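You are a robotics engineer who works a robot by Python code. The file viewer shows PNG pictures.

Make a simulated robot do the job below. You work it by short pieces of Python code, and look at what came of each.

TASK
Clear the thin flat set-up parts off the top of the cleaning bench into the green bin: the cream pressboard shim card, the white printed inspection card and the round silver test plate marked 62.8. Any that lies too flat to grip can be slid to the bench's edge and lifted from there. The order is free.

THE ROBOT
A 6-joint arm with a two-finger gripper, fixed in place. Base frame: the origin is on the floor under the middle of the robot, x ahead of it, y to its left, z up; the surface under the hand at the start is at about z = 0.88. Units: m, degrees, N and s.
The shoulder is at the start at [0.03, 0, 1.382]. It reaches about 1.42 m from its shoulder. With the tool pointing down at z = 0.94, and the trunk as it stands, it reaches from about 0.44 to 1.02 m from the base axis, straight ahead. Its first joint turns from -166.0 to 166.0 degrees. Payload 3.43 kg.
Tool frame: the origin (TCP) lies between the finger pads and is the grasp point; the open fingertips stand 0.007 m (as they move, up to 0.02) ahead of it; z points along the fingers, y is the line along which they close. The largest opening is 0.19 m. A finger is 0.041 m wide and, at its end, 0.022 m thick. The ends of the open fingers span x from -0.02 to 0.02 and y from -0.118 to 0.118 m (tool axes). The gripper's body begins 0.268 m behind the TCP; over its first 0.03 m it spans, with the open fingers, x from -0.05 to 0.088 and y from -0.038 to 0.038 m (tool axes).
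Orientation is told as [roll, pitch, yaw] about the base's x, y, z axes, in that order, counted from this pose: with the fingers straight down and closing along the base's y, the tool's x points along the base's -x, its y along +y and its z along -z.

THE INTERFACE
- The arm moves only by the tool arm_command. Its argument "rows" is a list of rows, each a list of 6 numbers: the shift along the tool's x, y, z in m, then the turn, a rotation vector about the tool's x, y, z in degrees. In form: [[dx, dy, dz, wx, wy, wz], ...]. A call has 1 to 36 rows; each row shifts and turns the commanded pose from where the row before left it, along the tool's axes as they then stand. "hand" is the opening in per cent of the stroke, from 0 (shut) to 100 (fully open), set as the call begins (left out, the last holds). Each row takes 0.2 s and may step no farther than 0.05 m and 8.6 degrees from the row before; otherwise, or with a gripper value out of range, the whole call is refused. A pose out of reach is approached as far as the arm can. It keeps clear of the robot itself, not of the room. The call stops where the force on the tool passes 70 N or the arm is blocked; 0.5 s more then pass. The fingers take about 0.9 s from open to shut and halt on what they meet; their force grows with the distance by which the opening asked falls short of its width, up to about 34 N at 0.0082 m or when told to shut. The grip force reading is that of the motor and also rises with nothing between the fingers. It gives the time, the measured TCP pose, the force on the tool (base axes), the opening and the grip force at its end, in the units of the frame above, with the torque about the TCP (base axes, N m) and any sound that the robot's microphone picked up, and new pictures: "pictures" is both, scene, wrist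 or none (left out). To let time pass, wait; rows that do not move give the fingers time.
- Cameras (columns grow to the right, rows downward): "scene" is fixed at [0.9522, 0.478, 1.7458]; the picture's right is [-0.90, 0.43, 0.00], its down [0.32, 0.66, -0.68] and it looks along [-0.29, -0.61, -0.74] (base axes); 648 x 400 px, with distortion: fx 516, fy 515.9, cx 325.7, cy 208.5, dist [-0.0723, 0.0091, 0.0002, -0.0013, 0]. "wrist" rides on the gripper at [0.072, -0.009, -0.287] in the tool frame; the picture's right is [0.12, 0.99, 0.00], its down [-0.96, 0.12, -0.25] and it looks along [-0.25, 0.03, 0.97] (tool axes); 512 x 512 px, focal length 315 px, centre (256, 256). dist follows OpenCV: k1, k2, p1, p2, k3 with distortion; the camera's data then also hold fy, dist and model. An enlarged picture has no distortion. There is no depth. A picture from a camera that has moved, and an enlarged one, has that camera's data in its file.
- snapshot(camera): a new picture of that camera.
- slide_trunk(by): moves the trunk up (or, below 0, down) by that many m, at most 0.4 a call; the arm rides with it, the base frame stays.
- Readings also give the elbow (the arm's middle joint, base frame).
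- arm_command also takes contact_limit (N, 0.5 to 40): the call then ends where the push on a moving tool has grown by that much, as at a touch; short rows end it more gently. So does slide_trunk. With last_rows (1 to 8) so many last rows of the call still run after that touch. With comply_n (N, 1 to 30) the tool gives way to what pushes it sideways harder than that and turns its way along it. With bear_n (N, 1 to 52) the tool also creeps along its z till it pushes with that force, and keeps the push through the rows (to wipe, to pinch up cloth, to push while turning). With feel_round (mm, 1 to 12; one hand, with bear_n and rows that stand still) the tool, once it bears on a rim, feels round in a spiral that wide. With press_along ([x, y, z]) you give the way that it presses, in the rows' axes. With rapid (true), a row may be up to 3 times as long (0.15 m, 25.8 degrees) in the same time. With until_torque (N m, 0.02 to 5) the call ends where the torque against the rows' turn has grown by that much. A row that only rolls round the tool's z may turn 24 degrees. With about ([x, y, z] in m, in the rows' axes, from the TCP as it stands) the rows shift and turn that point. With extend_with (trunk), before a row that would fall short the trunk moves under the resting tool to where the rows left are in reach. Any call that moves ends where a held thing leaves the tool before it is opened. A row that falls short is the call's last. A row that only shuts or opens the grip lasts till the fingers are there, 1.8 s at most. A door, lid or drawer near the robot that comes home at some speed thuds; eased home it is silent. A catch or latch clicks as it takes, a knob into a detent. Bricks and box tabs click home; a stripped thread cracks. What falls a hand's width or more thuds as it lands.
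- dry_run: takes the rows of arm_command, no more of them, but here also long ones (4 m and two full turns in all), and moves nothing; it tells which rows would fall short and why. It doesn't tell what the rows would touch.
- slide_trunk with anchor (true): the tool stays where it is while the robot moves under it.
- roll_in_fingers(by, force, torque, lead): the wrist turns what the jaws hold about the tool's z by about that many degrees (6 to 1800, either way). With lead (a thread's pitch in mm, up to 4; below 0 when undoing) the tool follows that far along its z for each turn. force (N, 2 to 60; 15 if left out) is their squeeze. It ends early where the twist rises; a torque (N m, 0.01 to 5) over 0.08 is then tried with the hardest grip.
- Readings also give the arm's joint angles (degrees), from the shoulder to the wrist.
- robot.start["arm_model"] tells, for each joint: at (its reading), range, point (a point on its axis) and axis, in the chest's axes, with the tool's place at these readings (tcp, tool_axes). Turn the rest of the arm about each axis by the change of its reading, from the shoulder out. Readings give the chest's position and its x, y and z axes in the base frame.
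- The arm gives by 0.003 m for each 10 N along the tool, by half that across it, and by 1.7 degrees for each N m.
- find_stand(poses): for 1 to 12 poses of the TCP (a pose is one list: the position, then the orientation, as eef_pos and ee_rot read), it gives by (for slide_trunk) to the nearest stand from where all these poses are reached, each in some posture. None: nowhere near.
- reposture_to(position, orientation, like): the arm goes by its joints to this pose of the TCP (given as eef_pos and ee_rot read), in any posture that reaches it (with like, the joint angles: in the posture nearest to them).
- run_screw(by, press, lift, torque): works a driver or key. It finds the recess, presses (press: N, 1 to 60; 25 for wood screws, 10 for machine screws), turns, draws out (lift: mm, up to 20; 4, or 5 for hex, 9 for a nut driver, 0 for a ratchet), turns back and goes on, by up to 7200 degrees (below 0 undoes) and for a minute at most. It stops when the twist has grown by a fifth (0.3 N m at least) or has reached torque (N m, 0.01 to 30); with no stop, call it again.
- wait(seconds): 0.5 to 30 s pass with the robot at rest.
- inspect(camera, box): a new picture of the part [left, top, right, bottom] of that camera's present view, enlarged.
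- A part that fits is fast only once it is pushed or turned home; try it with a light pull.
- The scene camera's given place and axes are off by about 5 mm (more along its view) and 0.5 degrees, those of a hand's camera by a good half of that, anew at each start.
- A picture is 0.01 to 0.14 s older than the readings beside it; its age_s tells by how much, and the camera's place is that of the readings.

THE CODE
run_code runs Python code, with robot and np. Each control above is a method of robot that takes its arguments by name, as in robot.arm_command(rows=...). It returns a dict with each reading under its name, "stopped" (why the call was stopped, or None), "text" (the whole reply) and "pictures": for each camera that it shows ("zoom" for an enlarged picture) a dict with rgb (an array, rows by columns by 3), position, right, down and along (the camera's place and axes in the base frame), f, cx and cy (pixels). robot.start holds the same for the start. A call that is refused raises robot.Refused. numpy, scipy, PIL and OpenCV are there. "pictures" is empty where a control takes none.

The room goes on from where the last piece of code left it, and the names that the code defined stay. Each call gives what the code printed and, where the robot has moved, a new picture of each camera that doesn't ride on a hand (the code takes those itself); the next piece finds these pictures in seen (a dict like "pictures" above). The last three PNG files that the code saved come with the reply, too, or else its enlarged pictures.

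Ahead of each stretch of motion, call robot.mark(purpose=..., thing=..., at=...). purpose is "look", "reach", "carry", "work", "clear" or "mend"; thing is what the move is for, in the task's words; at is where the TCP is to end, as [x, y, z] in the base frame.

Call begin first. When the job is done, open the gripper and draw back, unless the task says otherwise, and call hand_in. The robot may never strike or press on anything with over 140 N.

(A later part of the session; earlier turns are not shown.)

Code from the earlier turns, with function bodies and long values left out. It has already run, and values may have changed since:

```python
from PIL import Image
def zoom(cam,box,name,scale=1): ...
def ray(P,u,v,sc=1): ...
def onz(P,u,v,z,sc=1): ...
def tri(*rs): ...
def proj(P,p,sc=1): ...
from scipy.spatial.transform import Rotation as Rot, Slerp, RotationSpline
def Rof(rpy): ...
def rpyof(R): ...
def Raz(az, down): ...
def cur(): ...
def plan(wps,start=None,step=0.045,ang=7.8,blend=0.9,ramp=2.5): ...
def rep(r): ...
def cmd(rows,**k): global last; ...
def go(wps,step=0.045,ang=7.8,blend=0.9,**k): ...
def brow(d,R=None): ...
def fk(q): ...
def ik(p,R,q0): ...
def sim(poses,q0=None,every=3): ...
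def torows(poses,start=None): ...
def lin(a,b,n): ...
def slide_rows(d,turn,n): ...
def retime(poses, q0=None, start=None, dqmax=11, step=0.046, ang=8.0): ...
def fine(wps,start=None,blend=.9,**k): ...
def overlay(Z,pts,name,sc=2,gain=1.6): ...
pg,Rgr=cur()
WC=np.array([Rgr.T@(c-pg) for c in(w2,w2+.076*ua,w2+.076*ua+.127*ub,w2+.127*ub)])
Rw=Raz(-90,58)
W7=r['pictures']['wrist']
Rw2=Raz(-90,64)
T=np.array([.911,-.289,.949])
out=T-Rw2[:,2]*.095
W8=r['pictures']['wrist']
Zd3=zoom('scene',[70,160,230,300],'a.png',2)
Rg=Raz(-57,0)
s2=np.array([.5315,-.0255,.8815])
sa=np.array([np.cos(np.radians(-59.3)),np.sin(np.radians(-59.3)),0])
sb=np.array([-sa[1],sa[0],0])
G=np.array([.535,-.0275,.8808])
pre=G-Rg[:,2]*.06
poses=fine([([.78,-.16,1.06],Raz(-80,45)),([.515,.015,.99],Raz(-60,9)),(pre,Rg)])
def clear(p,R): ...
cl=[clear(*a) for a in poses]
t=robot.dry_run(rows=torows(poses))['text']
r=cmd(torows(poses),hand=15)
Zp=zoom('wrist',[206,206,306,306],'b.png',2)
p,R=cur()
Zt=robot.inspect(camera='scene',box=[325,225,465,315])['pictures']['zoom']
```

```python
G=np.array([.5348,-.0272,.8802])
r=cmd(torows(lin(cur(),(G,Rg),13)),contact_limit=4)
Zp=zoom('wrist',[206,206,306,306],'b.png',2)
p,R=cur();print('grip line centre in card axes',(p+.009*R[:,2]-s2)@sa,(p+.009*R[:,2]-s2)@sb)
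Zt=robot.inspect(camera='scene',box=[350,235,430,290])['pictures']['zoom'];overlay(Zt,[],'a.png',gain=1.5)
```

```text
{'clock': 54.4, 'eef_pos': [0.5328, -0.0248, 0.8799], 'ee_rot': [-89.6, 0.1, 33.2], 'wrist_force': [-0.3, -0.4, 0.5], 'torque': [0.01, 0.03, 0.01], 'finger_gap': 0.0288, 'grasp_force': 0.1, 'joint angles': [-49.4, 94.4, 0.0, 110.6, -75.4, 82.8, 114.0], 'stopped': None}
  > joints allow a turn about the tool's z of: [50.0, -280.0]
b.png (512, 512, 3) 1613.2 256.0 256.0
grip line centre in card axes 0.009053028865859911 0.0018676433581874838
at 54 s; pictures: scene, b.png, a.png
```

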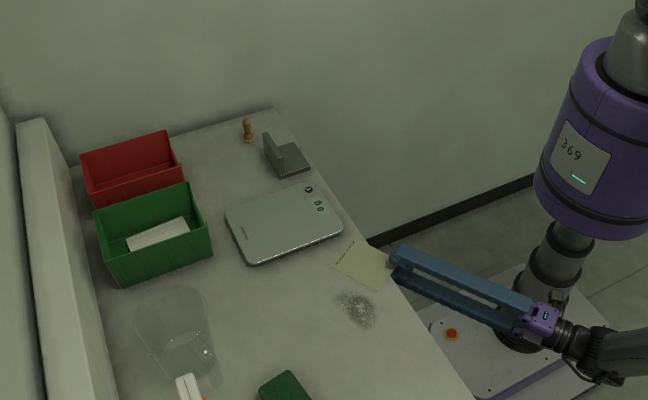

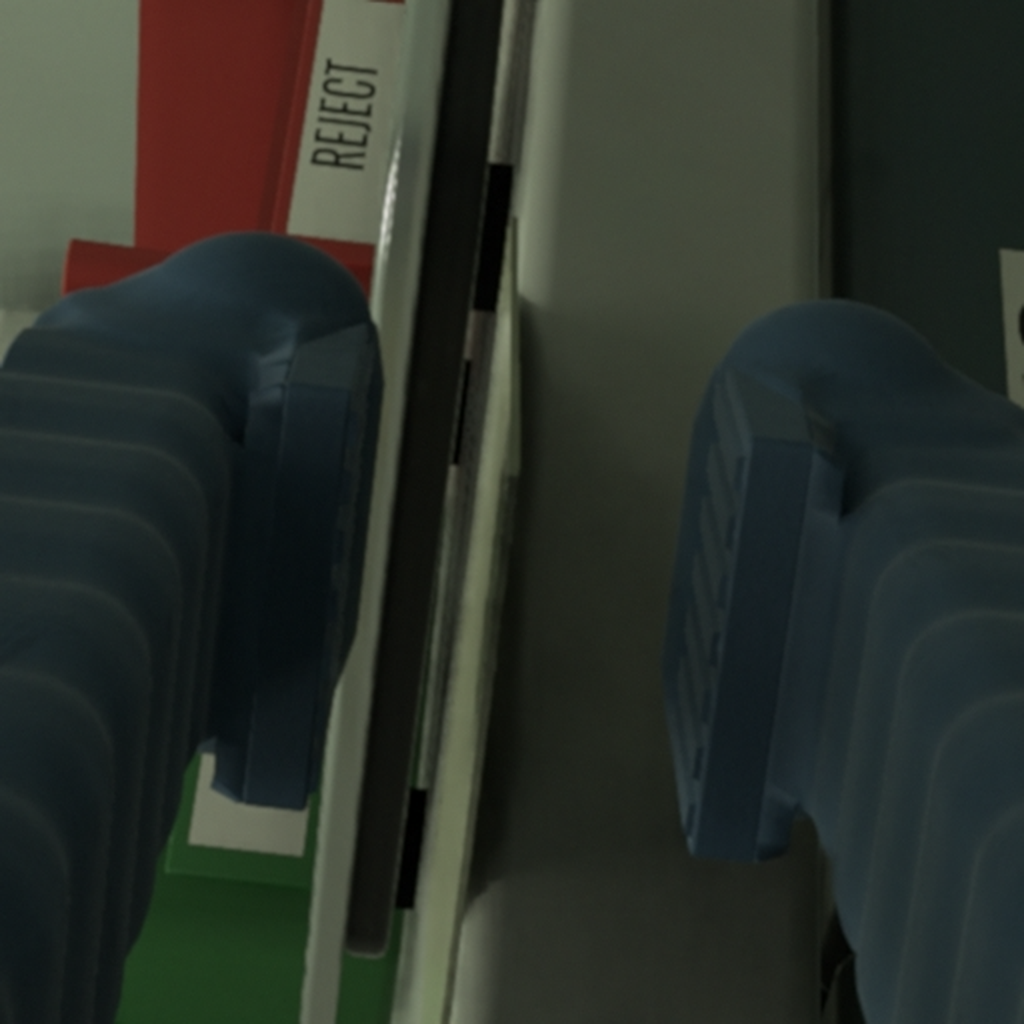

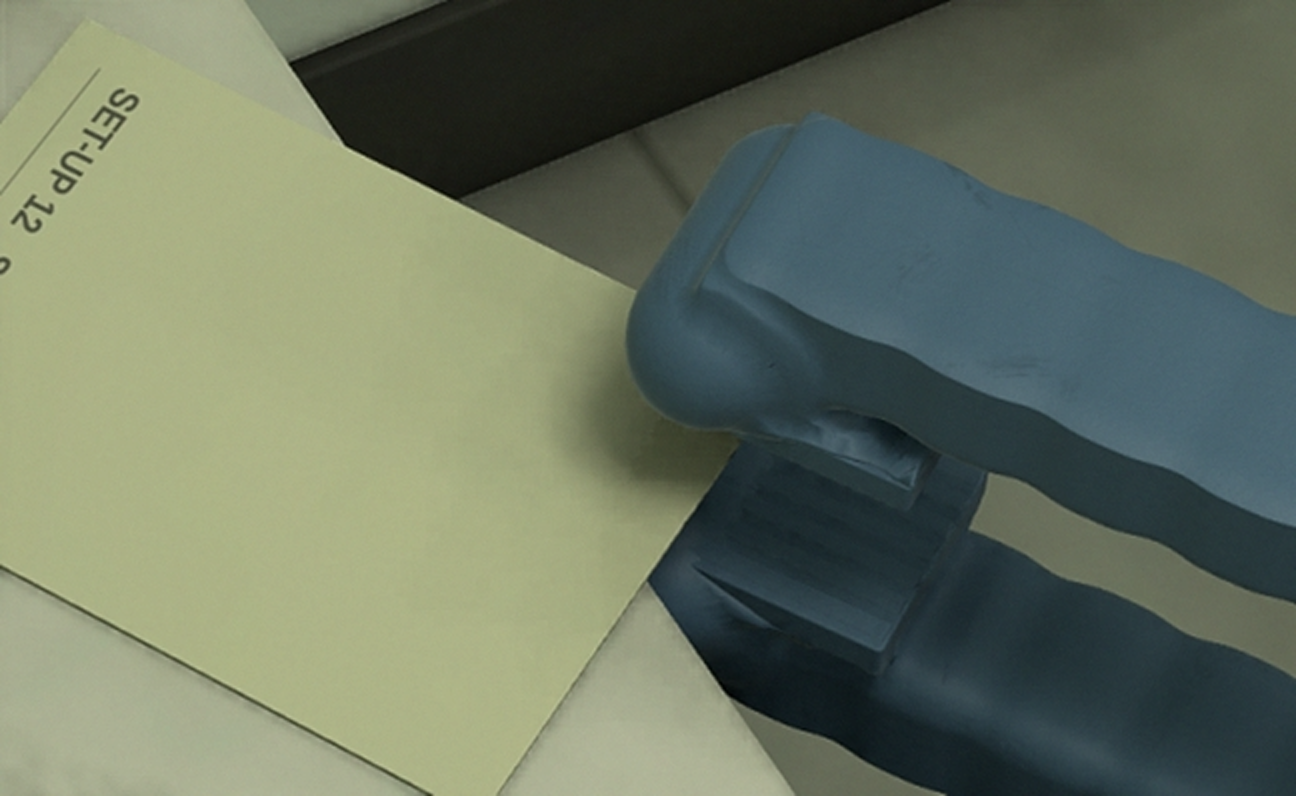

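```python
r=cmd([[0,-.0008,.0018,0,0,0]]*3,contact_limit=3)
Zp=zoom('wrist',[206,206,306,306],'b.png',2)
p,R=cur();print('grip line centre in card axes',(p+.009*R[:,2]-s2)@sa,(p+.009*R[:,2]-s2)@sb)
if r['stopped'] is None and .8805<p[2]<.8835:
    r=cmd([[0]*6]*2,hand=0)
    Zp=zoom('wrist',[206,206,306,306],'c.png',2)
Zt=robot.inspect(camera='scene',box=[325,225,465,315])['pictures']['zoom'];overlay(Zt,[],'a.png',gain=1.5)
```

```text
{'clock': 55.3, 'eef_pos': [0.5373, -0.0303, 0.8797], 'ee_rot': [-89.5, 0.1, 33.2], 'wrist_force': [-0.2, 0.6, -0.3], 'torque': [0.01, 0.0, 0.02], 'finger_gap': 0.0288, 'grasp_force': 0.2, 'joint angles': [-48.7, 94.3, 0.0, 110.9, -76.1, 83.1, 114.3], 'stopped': None}
  > joints allow a turn about the tool's z of: [50.0, -280.0]
b.png (512, 512, 3) 1613.2 256.0 256.0
grip line centre in card axes 0.016079537434706283 0.002928959761977244
at 55 s; pictures: scene, b.png, a.png
```

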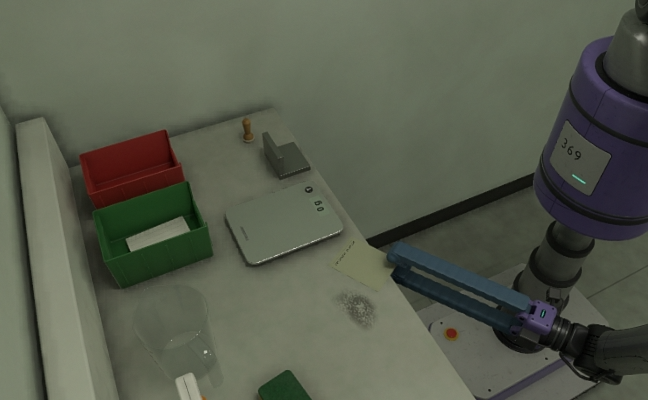

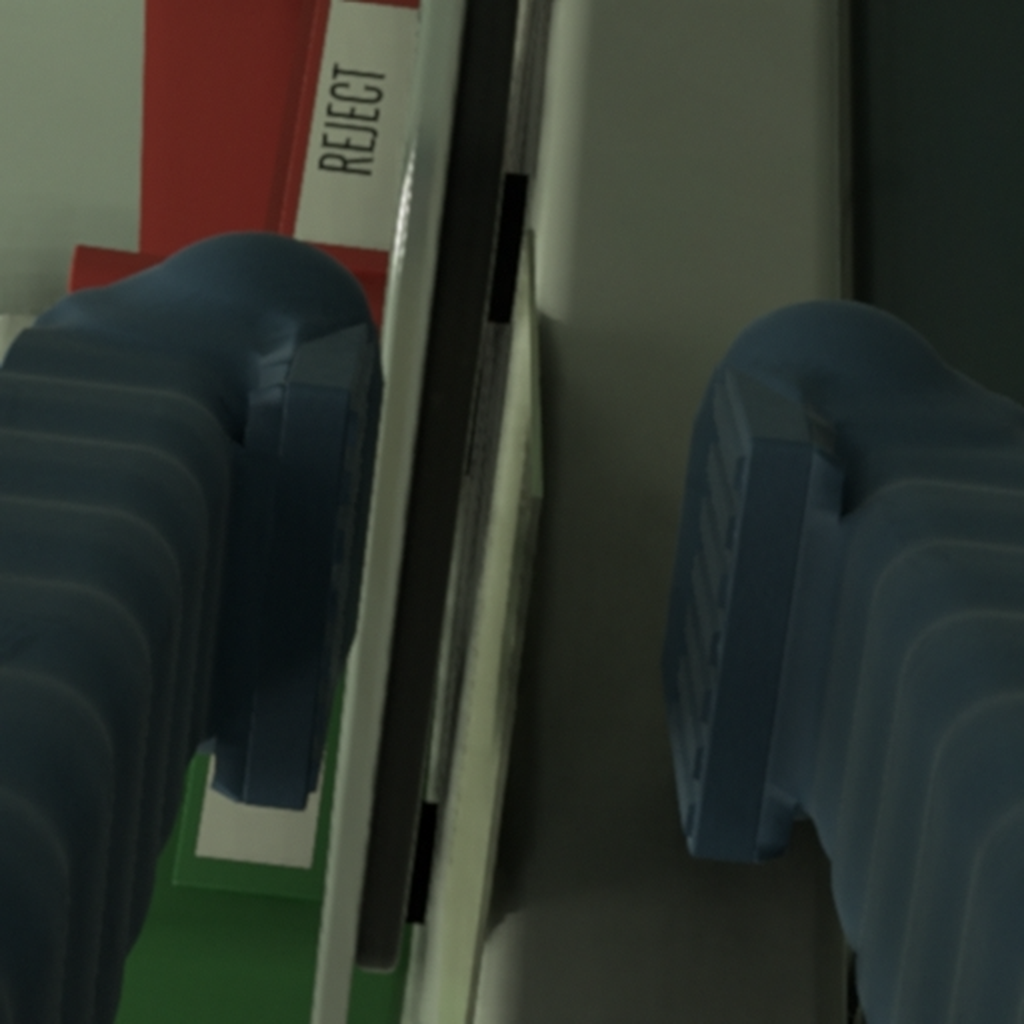

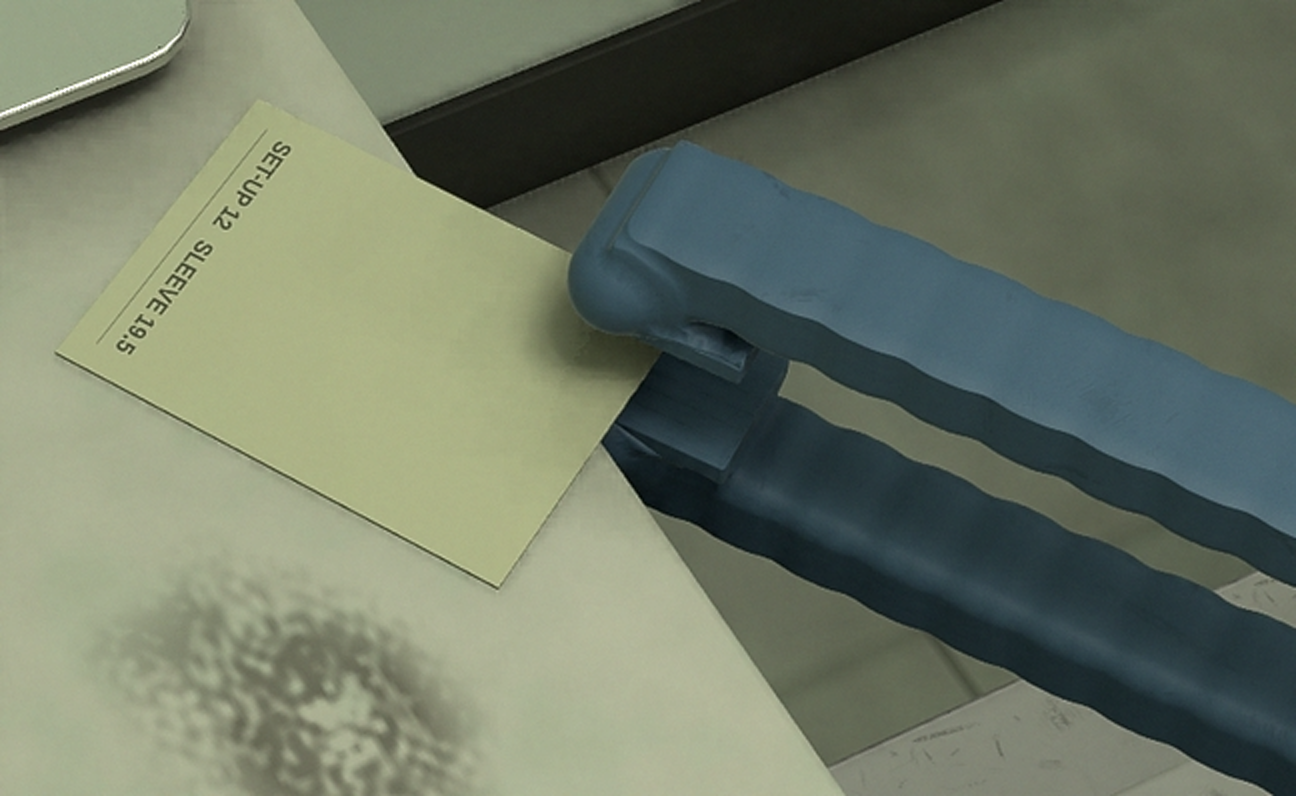

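```python
r=cmd([[0]*6]*2,hand=0)
Zp=zoom('wrist',[206,206,306,306],'c.png',2)
Zt=robot.inspect(camera='scene',box=[325,225,465,315])['pictures']['zoom'];overlay(Zt,[],'a.png',gain=1.5)
pg,Rgr=cur()
SC=np.array([Rgr.T@(c-pg) for c in(s2,s2+.115*sa,s2+.115*sa+.089*sb,s2+.089*sb)]);SC[:,1]=0;print(SC)
dl=np.degrees(np.arctan2(*(SC[1]-SC[0])[[0,2]]));print(dl)
Rh=Raz(0,66)@Rot.from_euler('y',-dl,degrees=True).as_matrix()
C=(Rh@SC.T).T;T=np.array([1.02,-.309,.901])-C[1];print(T,T+C)
poses=fine([(pg+[-.006,0,.06],None),([.61,-.08,1.05],Raz(-54,16)),([.82,-.22,1.125],Raz(-32,56)),([T[0]-.02,T[1],1.135],Rh),(T+[-.003,0,.045],Rh)])
sim(poses,every=1);print(robot.dry_run(rows=torows(poses))['text'])
for p,R in poses: print((p+(R@SC.T).T).round(3).tolist())
```

```text
{'clock': 56.3, 'eef_pos': [0.5361, -0.0285, 0.8809], 'ee_rot': [-89.5, 0.1, 33.2], 'wrist_force': [-0.3, 1.0, -0.4], 'torque': [-0.01, 0.01, 0.03], 'finger_gap': 0.0008, 'grasp_force': 28.8, 'joint angles': [-48.7, 94.2, 0.0, 110.9, -76.0, 83.0, 114.3], 'stopped': None}
  > mean force: [-0.08, -0.1, -0.15]
  > joints allow a turn about the tool's z of: [50.0, -280.0]
c.png (512, 512, 3) 1613.2 256.0 256.0
[[ 0.0022  0.     -0.005 ]
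 [ 0.0072  0.      0.1099]
 [-0.0817  0.      0.1137]
 [-0.0867  0.     -0.0012]]
2.500089611670171
[ 0.9752 -0.3066  1.0015] [[ 0.9732 -0.309   1.0061]
 [ 1.02   -0.309   0.901 ]
 [ 1.02   -0.22    0.901 ]
 [ 0.9732 -0.22    1.0061]]
0 [ 0.535 -0.029  0.892] [-49.  93.   0. 112. -76.  83. 115.] dq 1.0 e 0.0 elb [0.4  0.43 1.3 ] wr [0.31 0.32 0.9 ]
1 [ 0.536 -0.03   0.918] [-49.  91.   0. 116. -77.  82. 115.] dq 4.0 e 0.0 elb [0.41 0.43 1.33] wr [0.31 0.32 0.93]
2 [ 0.546 -0.038  0.954] [-47.  85.   0. 121. -80.  81. 116.] dq 6.0 e 0.0 elb [0.42 0.42 1.38] wr [0.32 0.31 0.98]
3 [ 0.566 -0.052  0.989] [-44.  79.   0. 128. -85.  79. 116.] dq 7.0 e 0.0 elb [0.44 0.39 1.45] wr [0.33 0.29 1.04]
4 [ 0.591 -0.068  1.022] [-39.  72.   0. 133. -92.  77. 115.] dq 7.0 e 0.0 elb [0.46 0.35 1.52] wr [0.36 0.26 1.11]
5 [ 0.619 -0.086  1.047] [ -33.   64.    0.  137. -100.   75.  112.] dq 8.0 e 0.0 elb [0.48 0.29 1.59] wr [0.38 0.23 1.17]
6 [ 0.652 -0.108  1.065] [ -26.   57.    0.  140. -111.   71.  106.] dq 10.0 e 0.0 elb [0.48 0.22 1.66] wr [0.41 0.18 1.23]
7 [ 0.687 -0.132  1.078] [ -17.   49.    0.  141. -120.   64.   98.] dq 10.0 e 0.0 elb [0.47 0.14 1.72] wr [0.44 0.13 1.29]
8 [ 0.721 -0.154  1.09 ] [  -9.   43.    0.  138. -127.   53.   88.] dq 10.0 e 0.0 elb [0.44 0.07 1.77] wr [0.48 0.07 1.34]
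9 [ 0.749 -0.173  1.1  ] [  -3.   38.    0.  134. -131.   43.   80.] dq 11.0 e 0.0 elb [0.42 0.02 1.8 ] wr [0.52 0.03 1.38]
10 [ 0.775 -0.19   1.109] [   2.   36.    0.  129. -131.   32.   71.] dq 11.0 e 0.0 elb [ 0.4  -0.01  1.82] wr [ 0.55 -0.02  1.41]
11 [ 0.799 -0.206  1.116] [   6.   35.    0.  124. -127.   22.   61.] dq 11.0 e 0.0 elb [ 0.39 -0.04  1.83] wr [ 0.59 -0.06  1.44]
12 [ 0.816 -0.217  1.121] [   9.   35.    0.  120. -121.   16.   50.] dq 11.0 e 0.0 elb [ 0.39 -0.05  1.83] wr [ 0.61 -0.09  1.46]
13 [ 0.828 -0.225  1.123] [  11.   35.    0.  117. -114.   12.   39.] dq 11.0 e 0.0 elb [ 0.39 -0.07  1.82] wr [ 0.62 -0.11  1.47]
14 [ 0.836 -0.23   1.125] [  12.   35.    0.  115. -105.    9.   29.] dq 11.0 e 0.0 elb [ 0.39 -0.07  1.82] wr [ 0.63 -0.12  1.47]
15 [ 0.842 -0.234  1.126] [ 13.  35.   0. 114. -97.   7.  18.] dq 11.0 e 0.0 elb [ 0.39 -0.08  1.82] wr [ 0.64 -0.13  1.48]
16 [ 0.847 -0.237  1.127] [ 13.  36.   0. 113. -87.   6.   7.] dq 12.0 e 0.0 elb [ 0.39 -0.08  1.82] wr [ 0.65 -0.14  1.48]
17 [ 0.851 -0.24   1.127] [ 14.  36.   0. 112. -78.   6.  -3.] dq 10.0 e 0.0 elb [ 0.39 -0.09  1.82] wr [ 0.65 -0.15  1.48]
18 [ 0.855 -0.242  1.127] [ 14.  36.   0. 111. -67.   5. -15.] dq 12.0 e 0.0 elb [ 0.39 -0.09  1.82] wr [ 0.66 -0.16  1.48]
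19 [ 0.857 -0.244  1.128] [ 14.  36.   0. 110. -57.   5. -26.] dq 11.0 e 0.0 elb [ 0.39 -0.09  1.82] wr [ 0.66 -0.16  1.48]
20 [ 0.86  -0.246  1.128] [ 15.  36.   0. 109. -47.   5. -37.] dq 11.0 e 0.0 elb [ 0.39 -0.09  1.81] wr [ 0.66 -0.17  1.48]
21 [ 0.863 -0.248  1.128] [ 15.  37.   0. 109. -36.   5. -48.] dq 11.0 e 0.0 elb [ 0.39 -0.1   1.81] wr [ 0.67 -0.17  1.48]
22 [ 0.867 -0.25   1.128] [ 16.  37.   0. 108. -26.   6. -60.] dq 11.0 e 0.0 elb [ 0.39 -0.1   1.81] wr [ 0.67 -0.18  1.49]
23 [ 0.87  -0.252  1.129] [ 16.  37.   0. 107. -17.   6. -70.] dq 10.0 e 0.0 elb [ 0.4  -0.1   1.81] wr [ 0.67 -0.18  1.49]
24 [ 0.875 -0.255  1.129] [ 17.  38.   0. 106.  -7.   7. -81.] dq 11.0 e 0.0 elb [ 0.4  -0.11  1.81] wr [ 0.68 -0.19  1.49]
25 [ 0.881 -0.259  1.13 ] [ 17.  38.  -0. 104.   2.   8. -92.] dq 11.0 e 0.0 elb [ 0.4  -0.11  1.8 ] wr [ 0.69 -0.2   1.49]
26 [ 0.89  -0.265  1.13 ] [  18.   39.    0.  102.   10.   11. -103.] dq 11.0 e 0.0 elb [ 0.4  -0.12  1.8 ] wr [ 0.7  -0.22  1.49]
27 [ 0.905 -0.274  1.131] [  20.   40.    0.   97.   17.   16. -113.] dq 11.0 e 0.0 elb [ 0.41 -0.13  1.79] wr [ 0.72 -0.24  1.5 ]
28 [ 0.93 -0.29  1.13] [  22.   44.   -0.   89.   21.   24. -123.] dq 10.0 e 0.0 elb [ 0.43 -0.16  1.76] wr [ 0.75 -0.28  1.5 ]
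29 [ 0.952 -0.302  1.115] [  23.   48.   -0.   82.   22.   30. -129.] dq 7.0 e 0.0 elb [ 0.45 -0.17  1.73] wr [ 0.78 -0.31  1.49]
30 [ 0.964 -0.306  1.084] [  23.   51.   -0.   79.   23.   31. -131.] dq 3.0 e 0.0 elb [ 0.47 -0.18  1.7 ] wr [ 0.8  -0.32  1.46]
31 [ 0.97  -0.307  1.057] [  23.   53.   -0.   78.   24.   29. -132.] dq 2.0 e 0.0 elb [ 0.48 -0.19  1.69] wr [ 0.8  -0.32  1.44]
32 [ 0.972 -0.307  1.047] [  23.   54.   -0.   78.   24.   29. -133.] dq 1.0 e 0.0 elb [ 0.48 -0.19  1.68] wr [ 0.8  -0.32  1.43]
every row is in reach
[[0.531, -0.026, 0.892], [0.589, -0.124, 0.891], [0.666, -0.079, 0.891], [0.607, 0.02, 0.892]]
[[0.531, -0.027, 0.918], [0.59, -0.126, 0.916], [0.667, -0.081, 0.916], [0.608, 0.018, 0.918]]
[[0.541, -0.035, 0.955], [0.6, -0.133, 0.948], [0.677, -0.087, 0.948], [0.617, 0.011, 0.954]]
[[0.561, -0.049, 0.99], [0.621, -0.145, 0.975], [0.697, -0.098, 0.974], [0.637, -0.002, 0.989]]
[[0.586, -0.065, 1.023], [0.647, -0.159, 0.998], [0.722, -0.111, 0.997], [0.661, -0.016, 1.021]]
[[0.615, -0.084, 1.049], [0.677, -0.174, 1.014], [0.75, -0.123, 1.012], [0.688, -0.033, 1.047]]
[[0.648, -0.106, 1.067], [0.711, -0.19, 1.02], [0.781, -0.135, 1.017], [0.718, -0.051, 1.063]]
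[[0.683, -0.13, 1.08], [0.747, -0.206, 1.022], [0.813, -0.146, 1.017], [0.749, -0.071, 1.075]]
[[0.717, -0.153, 1.093], [0.779, -0.22, 1.024], [0.842, -0.156, 1.018], [0.779, -0.089, 1.087]]
[[0.745, -0.172, 1.103], [0.806, -0.231, 1.026], [0.864, -0.165, 1.02], [0.803, -0.105, 1.098]]
[[0.771, -0.19, 1.113], [0.829, -0.242, 1.028], [0.884, -0.172, 1.023], [0.826, -0.12, 1.108]]
[[0.795, -0.206, 1.12], [0.851, -0.251, 1.03], [0.902, -0.178, 1.026], [0.846, -0.133, 1.116]]
[[0.812, -0.217, 1.125], [0.866, -0.257, 1.032], [0.914, -0.182, 1.028], [0.86, -0.142, 1.121]]
[[0.824, -0.225, 1.128], [0.878, -0.261, 1.033], [0.923, -0.185, 1.029], [0.869, -0.149, 1.124]]
[[0.833, -0.231, 1.129], [0.886, -0.265, 1.033], [0.929, -0.187, 1.03], [0.875, -0.153, 1.126]]
[[0.839, -0.235, 1.13], [0.892, -0.267, 1.033], [0.933, -0.188, 1.03], [0.88, -0.156, 1.127]]
[[0.844, -0.238, 1.131], [0.897, -0.269, 1.033], [0.937, -0.189, 1.03], [0.884, -0.159, 1.127]]
[[0.848, -0.241, 1.131], [0.901, -0.27, 1.034], [0.939, -0.19, 1.03], [0.886, -0.16, 1.128]]
[[0.851, -0.243, 1.132], [0.904, -0.272, 1.034], [0.941, -0.191, 1.03], [0.888, -0.162, 1.128]]
[[0.854, -0.245, 1.132], [0.907, -0.273, 1.034], [0.943, -0.191, 1.03], [0.89, -0.164, 1.129]]
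[[0.857, -0.247, 1.132], [0.91, -0.274, 1.034], [0.945, -0.192, 1.03], [0.892, -0.165, 1.129]]
[[0.86, -0.249, 1.132], [0.913, -0.275, 1.034], [0.947, -0.193, 1.03], [0.894, -0.167, 1.129]]
[[0.864, -0.251, 1.133], [0.916, -0.276, 1.034], [0.949, -0.193, 1.031], [0.897, -0.169, 1.13]]
[[0.867, -0.253, 1.133], [0.92, -0.277, 1.034], [0.952, -0.194, 1.031], [0.899, -0.17, 1.13]]
[[0.872, -0.256, 1.133], [0.925, -0.279, 1.034], [0.955, -0.195, 1.031], [0.902, -0.173, 1.13]]
[[0.878, -0.26, 1.134], [0.93, -0.281, 1.034], [0.958, -0.197, 1.031], [0.906, -0.176, 1.131]]
[[0.887, -0.266, 1.135], [0.939, -0.285, 1.034], [0.964, -0.199, 1.031], [0.912, -0.181, 1.132]]
[[0.902, -0.276, 1.136], [0.954, -0.29, 1.034], [0.973, -0.203, 1.031], [0.921, -0.189, 1.133]]
[[0.928, -0.292, 1.134], [0.977, -0.299, 1.031], [0.987, -0.211, 1.03], [0.938, -0.204, 1.133]]
[[0.95, -0.304, 1.119], [0.998, -0.306, 1.015], [1.0, -0.217, 1.014], [0.953, -0.216, 1.119]]
[[0.962, -0.309, 1.088], [1.009, -0.309, 0.983], [1.01, -0.22, 0.983], [0.963, -0.22, 1.088]]
[[0.968, -0.309, 1.062], [1.015, -0.309, 0.957], [1.015, -0.22, 0.957], [0.968, -0.22, 1.062]]
[[0.97, -0.309, 1.051], [1.017, -0.309, 0.946], [1.017, -0.22, 0.946], [0.97, -0.22, 1.051]]
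at 56 s; pictures: scene, c.png, a.png
```

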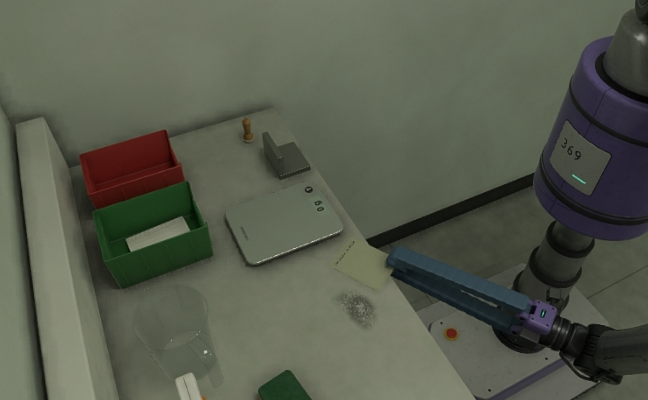

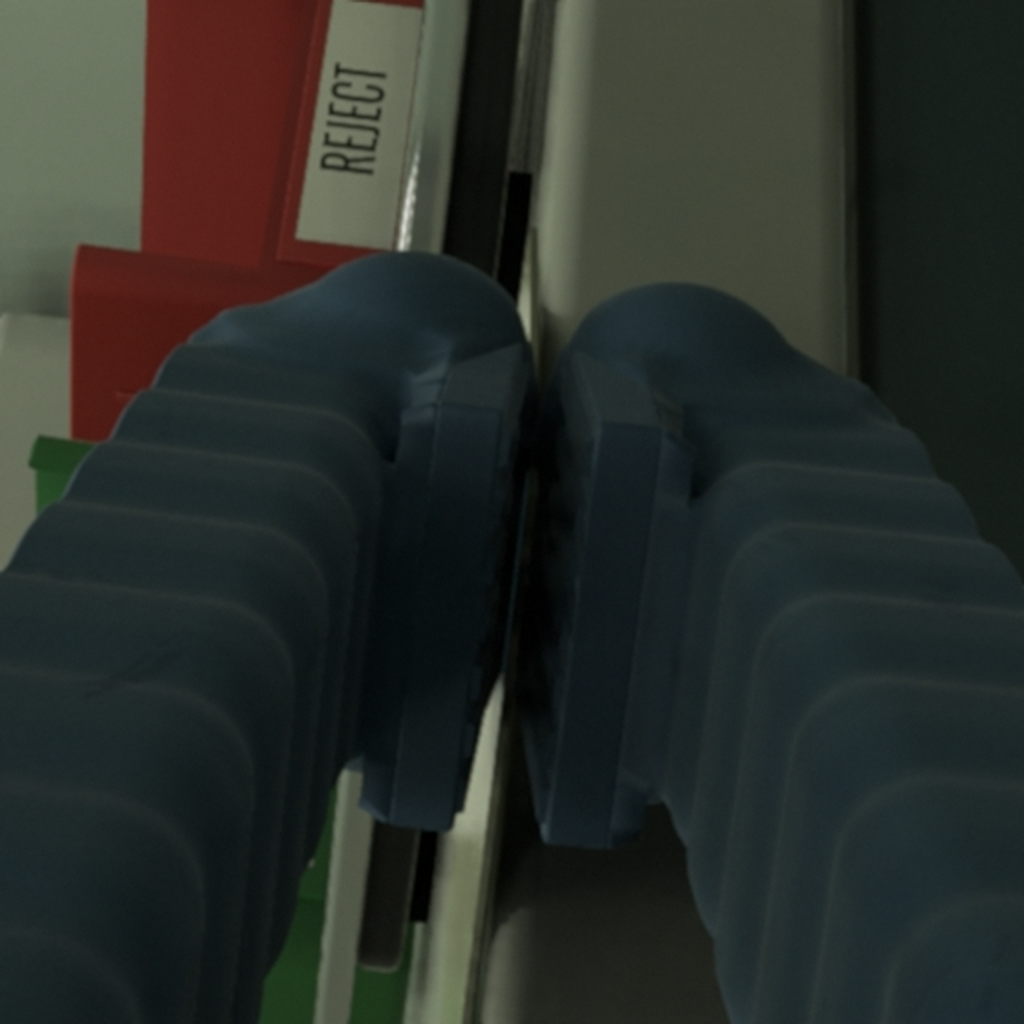

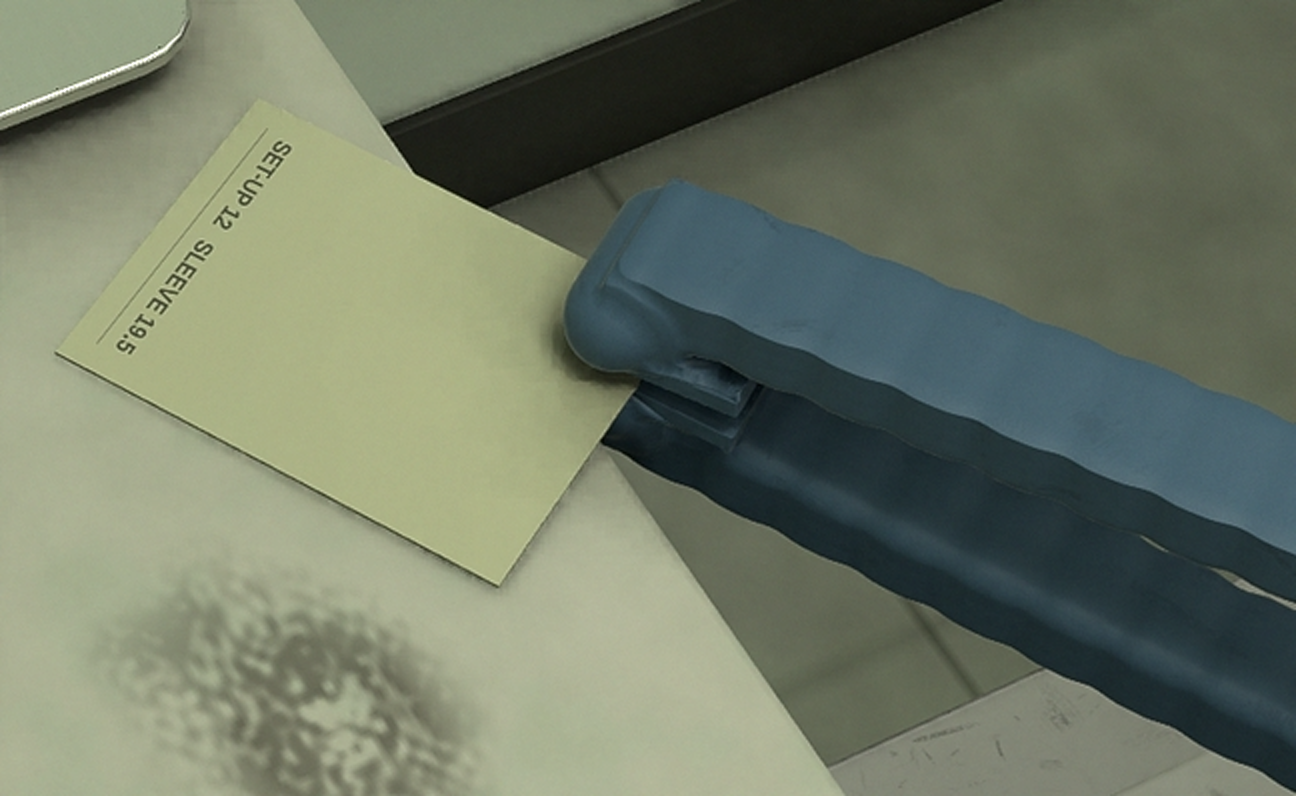

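```python
Rh=Raz(0,68)@Rot.from_euler('y',-dl,degrees=True).as_matrix()
C=(Rh@SC.T).T;T=np.array([1.018,-.313,.901])-C[1];print(T)
poses=fine([(pg+[-.008,0,.06],None),([.63,-.085,1.04],Raz(-60,20)),([.84,-.21,1.125],Raz(-50,64)),([T[0]-.015,T[1]-.003,1.14],Rh),(T+[-.003,-.003,.045],Rh)],dqmax=13)
sim(poses,every=1);t=robot.dry_run(rows=torows(poses))['text'];print(t)
for p,R in poses[-12:]: print((p+(R@SC.T).T)[1:3].round(3).tolist())
```

```text
[ 0.9768 -0.3106  1.003 ]
0 [ 0.535 -0.029  0.892] [-49.  93.  -0. 112. -76.  83. 115.] dq 1.0 e 0.0 elb [0.4  0.43 1.3 ] wr [0.31 0.32 0.9 ]
1 [ 0.535 -0.031  0.918] [-49.  91.  -0. 116. -76.  82. 115.] dq 4.0 e 0.0 elb [0.41 0.43 1.33] wr [0.31 0.32 0.93]
2 [ 0.547 -0.038  0.951] [-47.  85.  -0. 121. -79.  80. 115.] dq 5.0 e 0.0 elb [0.42 0.42 1.39] wr [0.32 0.31 0.98]
3 [ 0.571 -0.052  0.982] [-42.  78.  -0. 125. -84.  78. 114.] dq 7.0 e 0.0 elb [0.45 0.38 1.46] wr [0.35 0.3  1.04]
4 [ 0.6   -0.069  1.01 ] [-37.  70.  -0. 129. -89.  74. 110.] dq 8.0 e 0.0 elb [0.47 0.33 1.53] wr [0.39 0.28 1.11]
5 [ 0.632 -0.086  1.035] [-32.  62.  -0. 131. -94.  70. 104.] dq 8.0 e 0.0 elb [0.48 0.28 1.61] wr [0.43 0.25 1.18]
6 [ 0.666 -0.106  1.054] [ -25.   54.   -0.  132. -100.   63.   96.] dq 8.0 e 0.0 elb [0.47 0.21 1.68] wr [0.47 0.21 1.25]
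7 [ 0.701 -0.127  1.069] [ -18.   47.   -0.  130. -103.   55.   86.] dq 10.0 e 0.0 elb [0.46 0.14 1.73] wr [0.52 0.16 1.31]
8 [ 0.736 -0.148  1.083] [ -11.   42.   -0.  127. -103.   44.   74.] dq 12.0 e 0.0 elb [0.44 0.08 1.77] wr [0.56 0.11 1.36]
9 [ 0.762 -0.163  1.093] [ -6.  39.  -0. 123. -98.  37.  61.] dq 13.0 e 0.0 elb [0.42 0.05 1.79] wr [0.6  0.06 1.4 ]
10 [ 0.781 -0.175  1.101] [ -3.  38.  -0. 118. -90.  31.  49.] dq 13.0 e 0.0 elb [0.42 0.02 1.8 ] wr [0.63 0.03 1.43]
11 [ 0.797 -0.185  1.108] [ -0.  37.  -0. 115. -81.  28.  36.] dq 13.0 e 0.0 elb [0.41 0.   1.81] wr [0.65 0.   1.45]
12 [ 0.811 -0.193  1.113] [  2.  37.  -0. 112. -71.  26.  23.] dq 13.0 e 0.0 elb [ 0.41 -0.01  1.81] wr [ 0.67 -0.02  1.46]
13 [ 0.823 -0.201  1.117] [  4.  37.  -0. 108. -61.  25.  10.] dq 13.0 e 0.0 elb [ 0.41 -0.02  1.81] wr [ 0.69 -0.04  1.48]
14 [ 0.836 -0.209  1.122] [  6.  38.  -0. 105. -51.  24.  -3.] dq 13.0 e 0.0 elb [ 0.41 -0.04  1.81] wr [ 0.71 -0.06  1.49]
15 [ 0.849 -0.219  1.125] [  7.  38.  -0. 103. -43.  23. -15.] dq 13.0 e 0.0 elb [ 0.42 -0.05  1.8 ] wr [ 0.72 -0.09  1.5 ]
16 [ 0.862 -0.229  1.127] [  9.  39.  -0. 101. -35.  22. -28.] dq 13.0 e 0.0 elb [ 0.42 -0.06  1.8 ] wr [ 0.73 -0.11  1.5 ]
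17 [ 0.874 -0.239  1.129] [ 11.  39.  -0.  99. -28.  21. -41.] dq 13.0 e 0.0 elb [ 0.42 -0.08  1.8 ] wr [ 0.73 -0.14  1.51]
18 [ 0.884 -0.248  1.13 ] [ 13.  40.  -0.  97. -20.  21. -54.] dq 13.0 e 0.0 elb [ 0.42 -0.09  1.79] wr [ 0.74 -0.16  1.51]
19 [ 0.895 -0.257  1.132] [ 15.  40.  -0.  95. -13.  21. -67.] dq 13.0 e 0.0 elb [ 0.42 -0.1   1.79] wr [ 0.74 -0.18  1.51]
20 [ 0.906 -0.266  1.133] [ 16.  41.  -0.  93.  -5.  22. -79.] dq 13.0 e 0.0 elb [ 0.42 -0.11  1.78] wr [ 0.75 -0.21  1.51]
21 [ 0.917 -0.276  1.135] [ 18.  42.  -0.  90.   3.  24. -92.] dq 13.0 e 0.0 elb [ 0.43 -0.13  1.77] wr [ 0.76 -0.23  1.52]
22 [ 0.931 -0.288  1.136] [  20.   44.   -0.   86.    9.   28. -105.] dq 13.0 e 0.0 elb [ 0.43 -0.14  1.76] wr [ 0.77 -0.26  1.52]
23 [ 0.948 -0.301  1.134] [  22.   47.   -0.   80.   15.   33. -117.] dq 12.0 e 0.0 elb [ 0.44 -0.16  1.74] wr [ 0.79 -0.3   1.52]
24 [ 0.961 -0.31   1.118] [  23.   50.   -0.   76.   17.   36. -124.] dq 7.0 e 0.0 elb [ 0.46 -0.18  1.72] wr [ 0.8  -0.32  1.5 ]
25 [ 0.969 -0.313  1.086] [  23.   53.   -0.   75.   19.   35. -127.] dq 3.0 e 0.0 elb [ 0.47 -0.19  1.69] wr [ 0.81 -0.33  1.47]
26 [ 0.972 -0.314  1.059] [  23.   54.   -0.   74.   20.   33. -128.] dq 2.0 e 0.0 elb [ 0.48 -0.19  1.68] wr [ 0.82 -0.33  1.44]
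27 [ 0.974 -0.314  1.048] [  23.   55.   -0.   74.   20.   33. -129.] dq 1.0 e 0.0 elb [ 0.49 -0.19  1.67] wr [ 0.82 -0.33  1.43]
every row is in reach
[[0.893, -0.265, 1.028], [0.952, -0.198, 1.025]]
[[0.907, -0.271, 1.029], [0.96, -0.2, 1.026]]
[[0.92, -0.277, 1.03], [0.967, -0.202, 1.027]]
[[0.932, -0.282, 1.031], [0.974, -0.204, 1.029]]
[[0.944, -0.288, 1.032], [0.98, -0.206, 1.03]]
[[0.957, -0.294, 1.033], [0.985, -0.21, 1.032]]
[[0.972, -0.301, 1.035], [0.992, -0.214, 1.033]]
[[0.989, -0.309, 1.033], [0.998, -0.22, 1.032]]
[[1.002, -0.314, 1.016], [1.005, -0.225, 1.016]]
[[1.01, -0.316, 0.984], [1.01, -0.227, 0.984]]
[[1.014, -0.316, 0.957], [1.014, -0.227, 0.957]]
[[1.015, -0.316, 0.946], [1.015, -0.227, 0.946]]
at 56 s; pictures: scene
```

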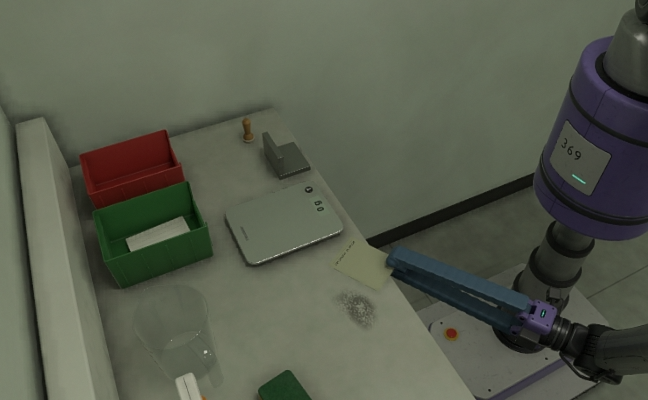

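```python
robot.mark(purpose='carry',thing='cream pressboard shim card',at=T.tolist())
r=cmd(torows(poses),pictures='wrist')
W9=r['pictures']['wrist'];p,R=cur();overlay(W9,p+(R@SC.T).T,'w.png',gain=1.3)
Zd3=robot.inspect(camera='scene',box=[70,160,230,300])['pictures']['zoom']
overlay(Zd3,p+(R@SC.T).T+[.010,-.010,0],'a.png',gain=1.4)
```

```text
{'clock': 62.5, 'eef_pos': [0.9745, -0.3148, 1.0479], 'ee_rot': [-22.6, -2.3, 91.2], 'wrist_force': [0.5, 0.0, 0.3], 'torque': [0.02, -0.04, 0.01], 'finger_gap': 0.0008, 'grasp_force': 28.4, 'joint angles': [23.1, 54.8, 0.0, 74.8, 21.3, 32.1, -130.1], 'stopped': None}
  > joints allow a turn about the tool's z of: [300.0, -40.0]
at 63 s; pictures: scene, w.png, a.png
```

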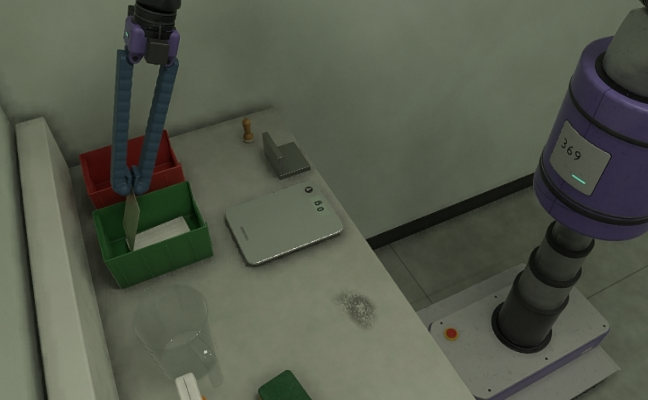

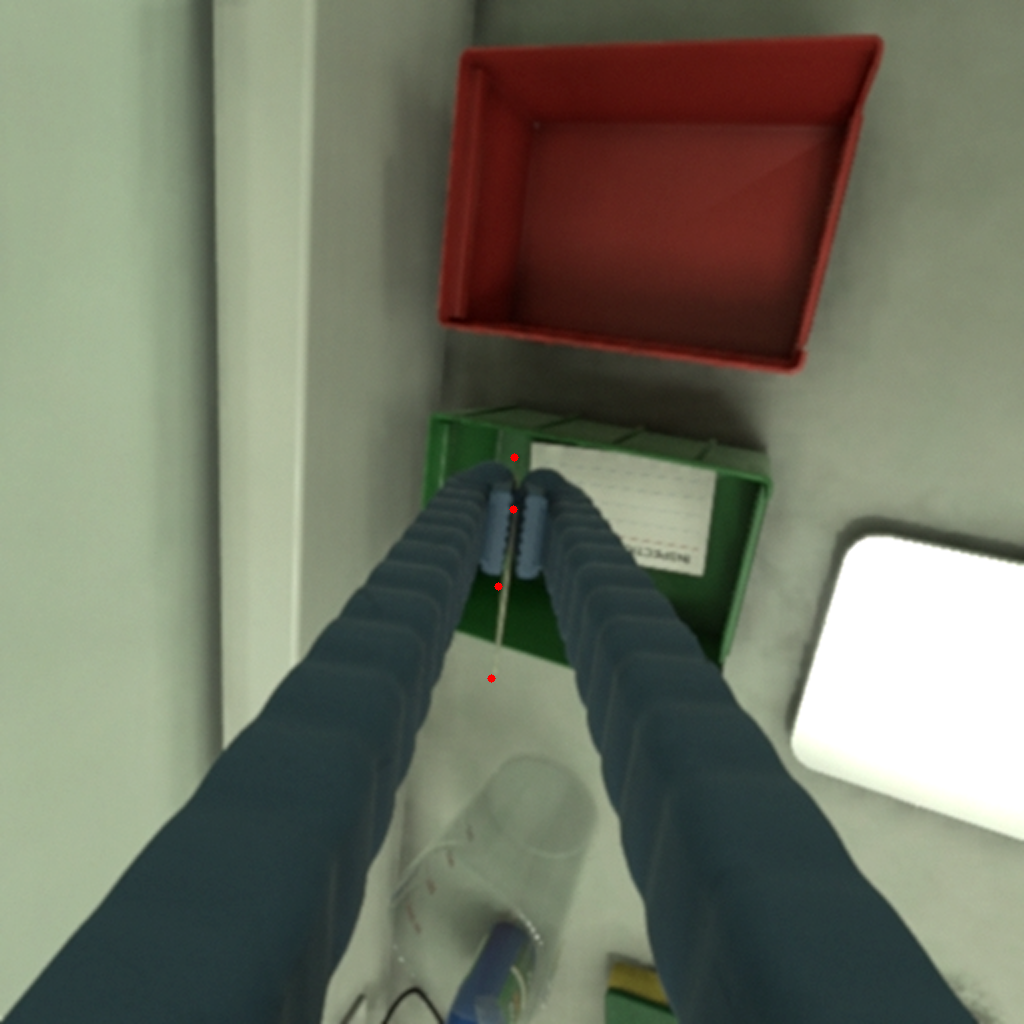

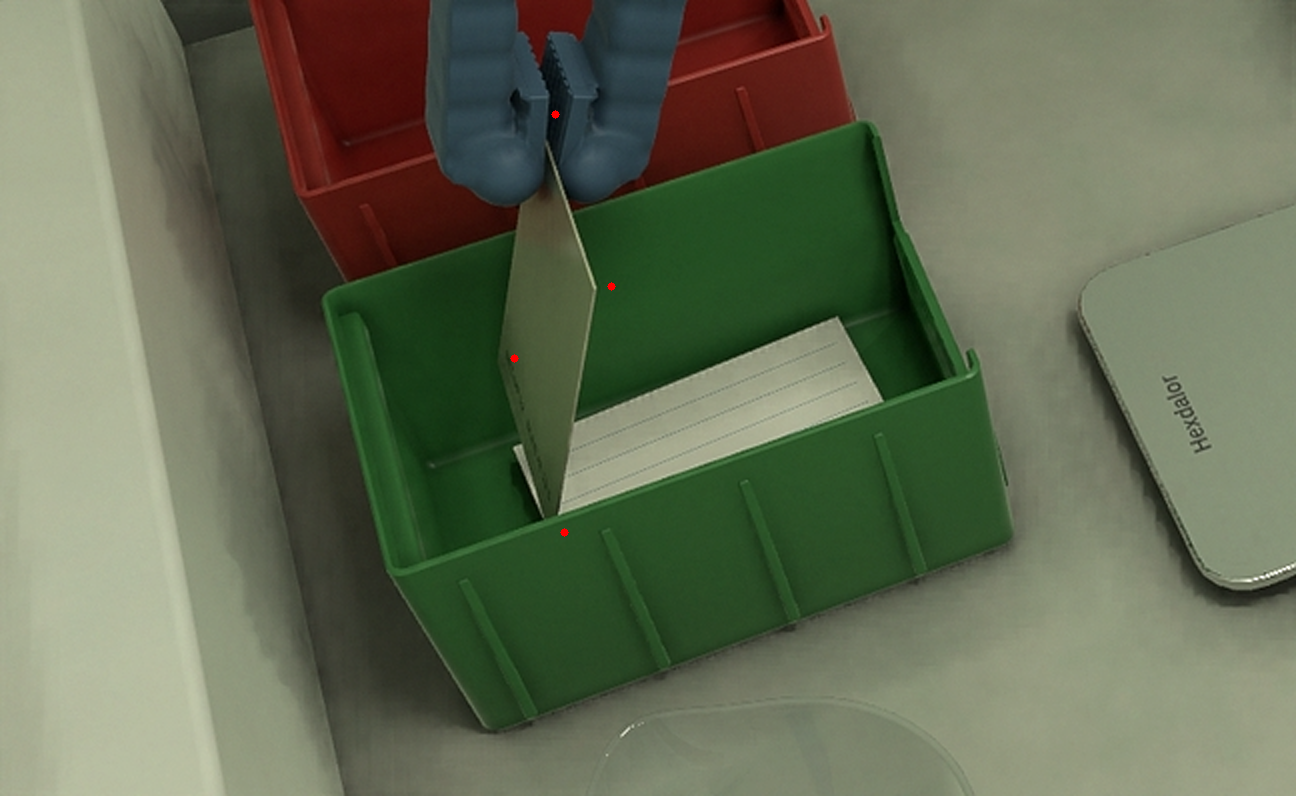

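```python
Rh2=Raz(0,61)@Rot.from_euler('y',-dl,degrees=True).as_matrix()
T=np.array([1.020,-.310,.900])-Rh2@SC[1];print(T)
robot.mark(purpose='carry',thing='cream pressboard shim card',at=T.tolist())
r=go([(T,Rh2)],step=.016,blend=.7)
out=T+[-.075,.01,.10]
robot.mark(purpose='clear',thing='cream pressboard shim card',at=out.tolist())
r=cmd([[0]*6],hand=14)
r=go([(out,Rh)],step=.032,blend=.8,hand=40,pictures='wrist')
W10=r['pictures']['wrist'];overlay(W10,[],'w.png',gain=1.2)
Zd3=robot.inspect(camera='scene',box=[70,160,230,300])['pictures']['zoom'];overlay(Zd3,[],'a.png',gain=1.4)
```

```text
[ 0.9666 -0.3076  0.9963]
6 rows
{'clock': 64.2, 'eef_pos': [0.9661, -0.3084, 0.9978], 'ee_rot': [-28.2, -2.2, 90.9], 'wrist_force': [-0.2, -1.4, -0.3], 'torque': [-0.03, -0.01, 0.01], 'finger_gap': 0.0008, 'grasp_force': 28.0, 'joint angles': [23.7, 55.7, 0.0, 84.4, 42.9, 19.5, -152.3], 'stopped': None}
  > joints allow a turn about the tool's z of: [330.0, -20.0]
{'clock': 64.7, 'eef_pos': [0.9661, -0.3071, 0.9983], 'ee_rot': [-28.7, -1.9, 90.9], 'wrist_force': [0.4, -0.1, 0.0], 'torque': [-0.01, -0.01, 0.0], 'finger_gap': 0.027, 'grasp_force': 0.0, 'joint angles': [23.6, 55.5, 0.0, 85.0, 44.6, 18.8, -154.1], 'stopped': None}
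  > mean force: [0.21, 0.22, 0.14]
  > joints allow a turn about the tool's z of: [330.0, -20.0]
6 rows
{'clock': 66.8, 'eef_pos': [0.8921, -0.2972, 1.0954], 'ee_rot': [-22.0, -2.8, 90.8], 'wrist_force': [0.2, 0.1, 0.2], 'torque': [0.04, 0.07, 0.0], 'finger_gap': 0.076, 'grasp_force': 0.1, 'joint angles': [24.4, 45.1, 0.0, 89.4, 24.8, 28.6, -134.8], 'stopped': None}
  > joints allow a turn about the tool's z of: [300.0, -40.0]
at 67 s; pictures: scene, w.png, a.png
```

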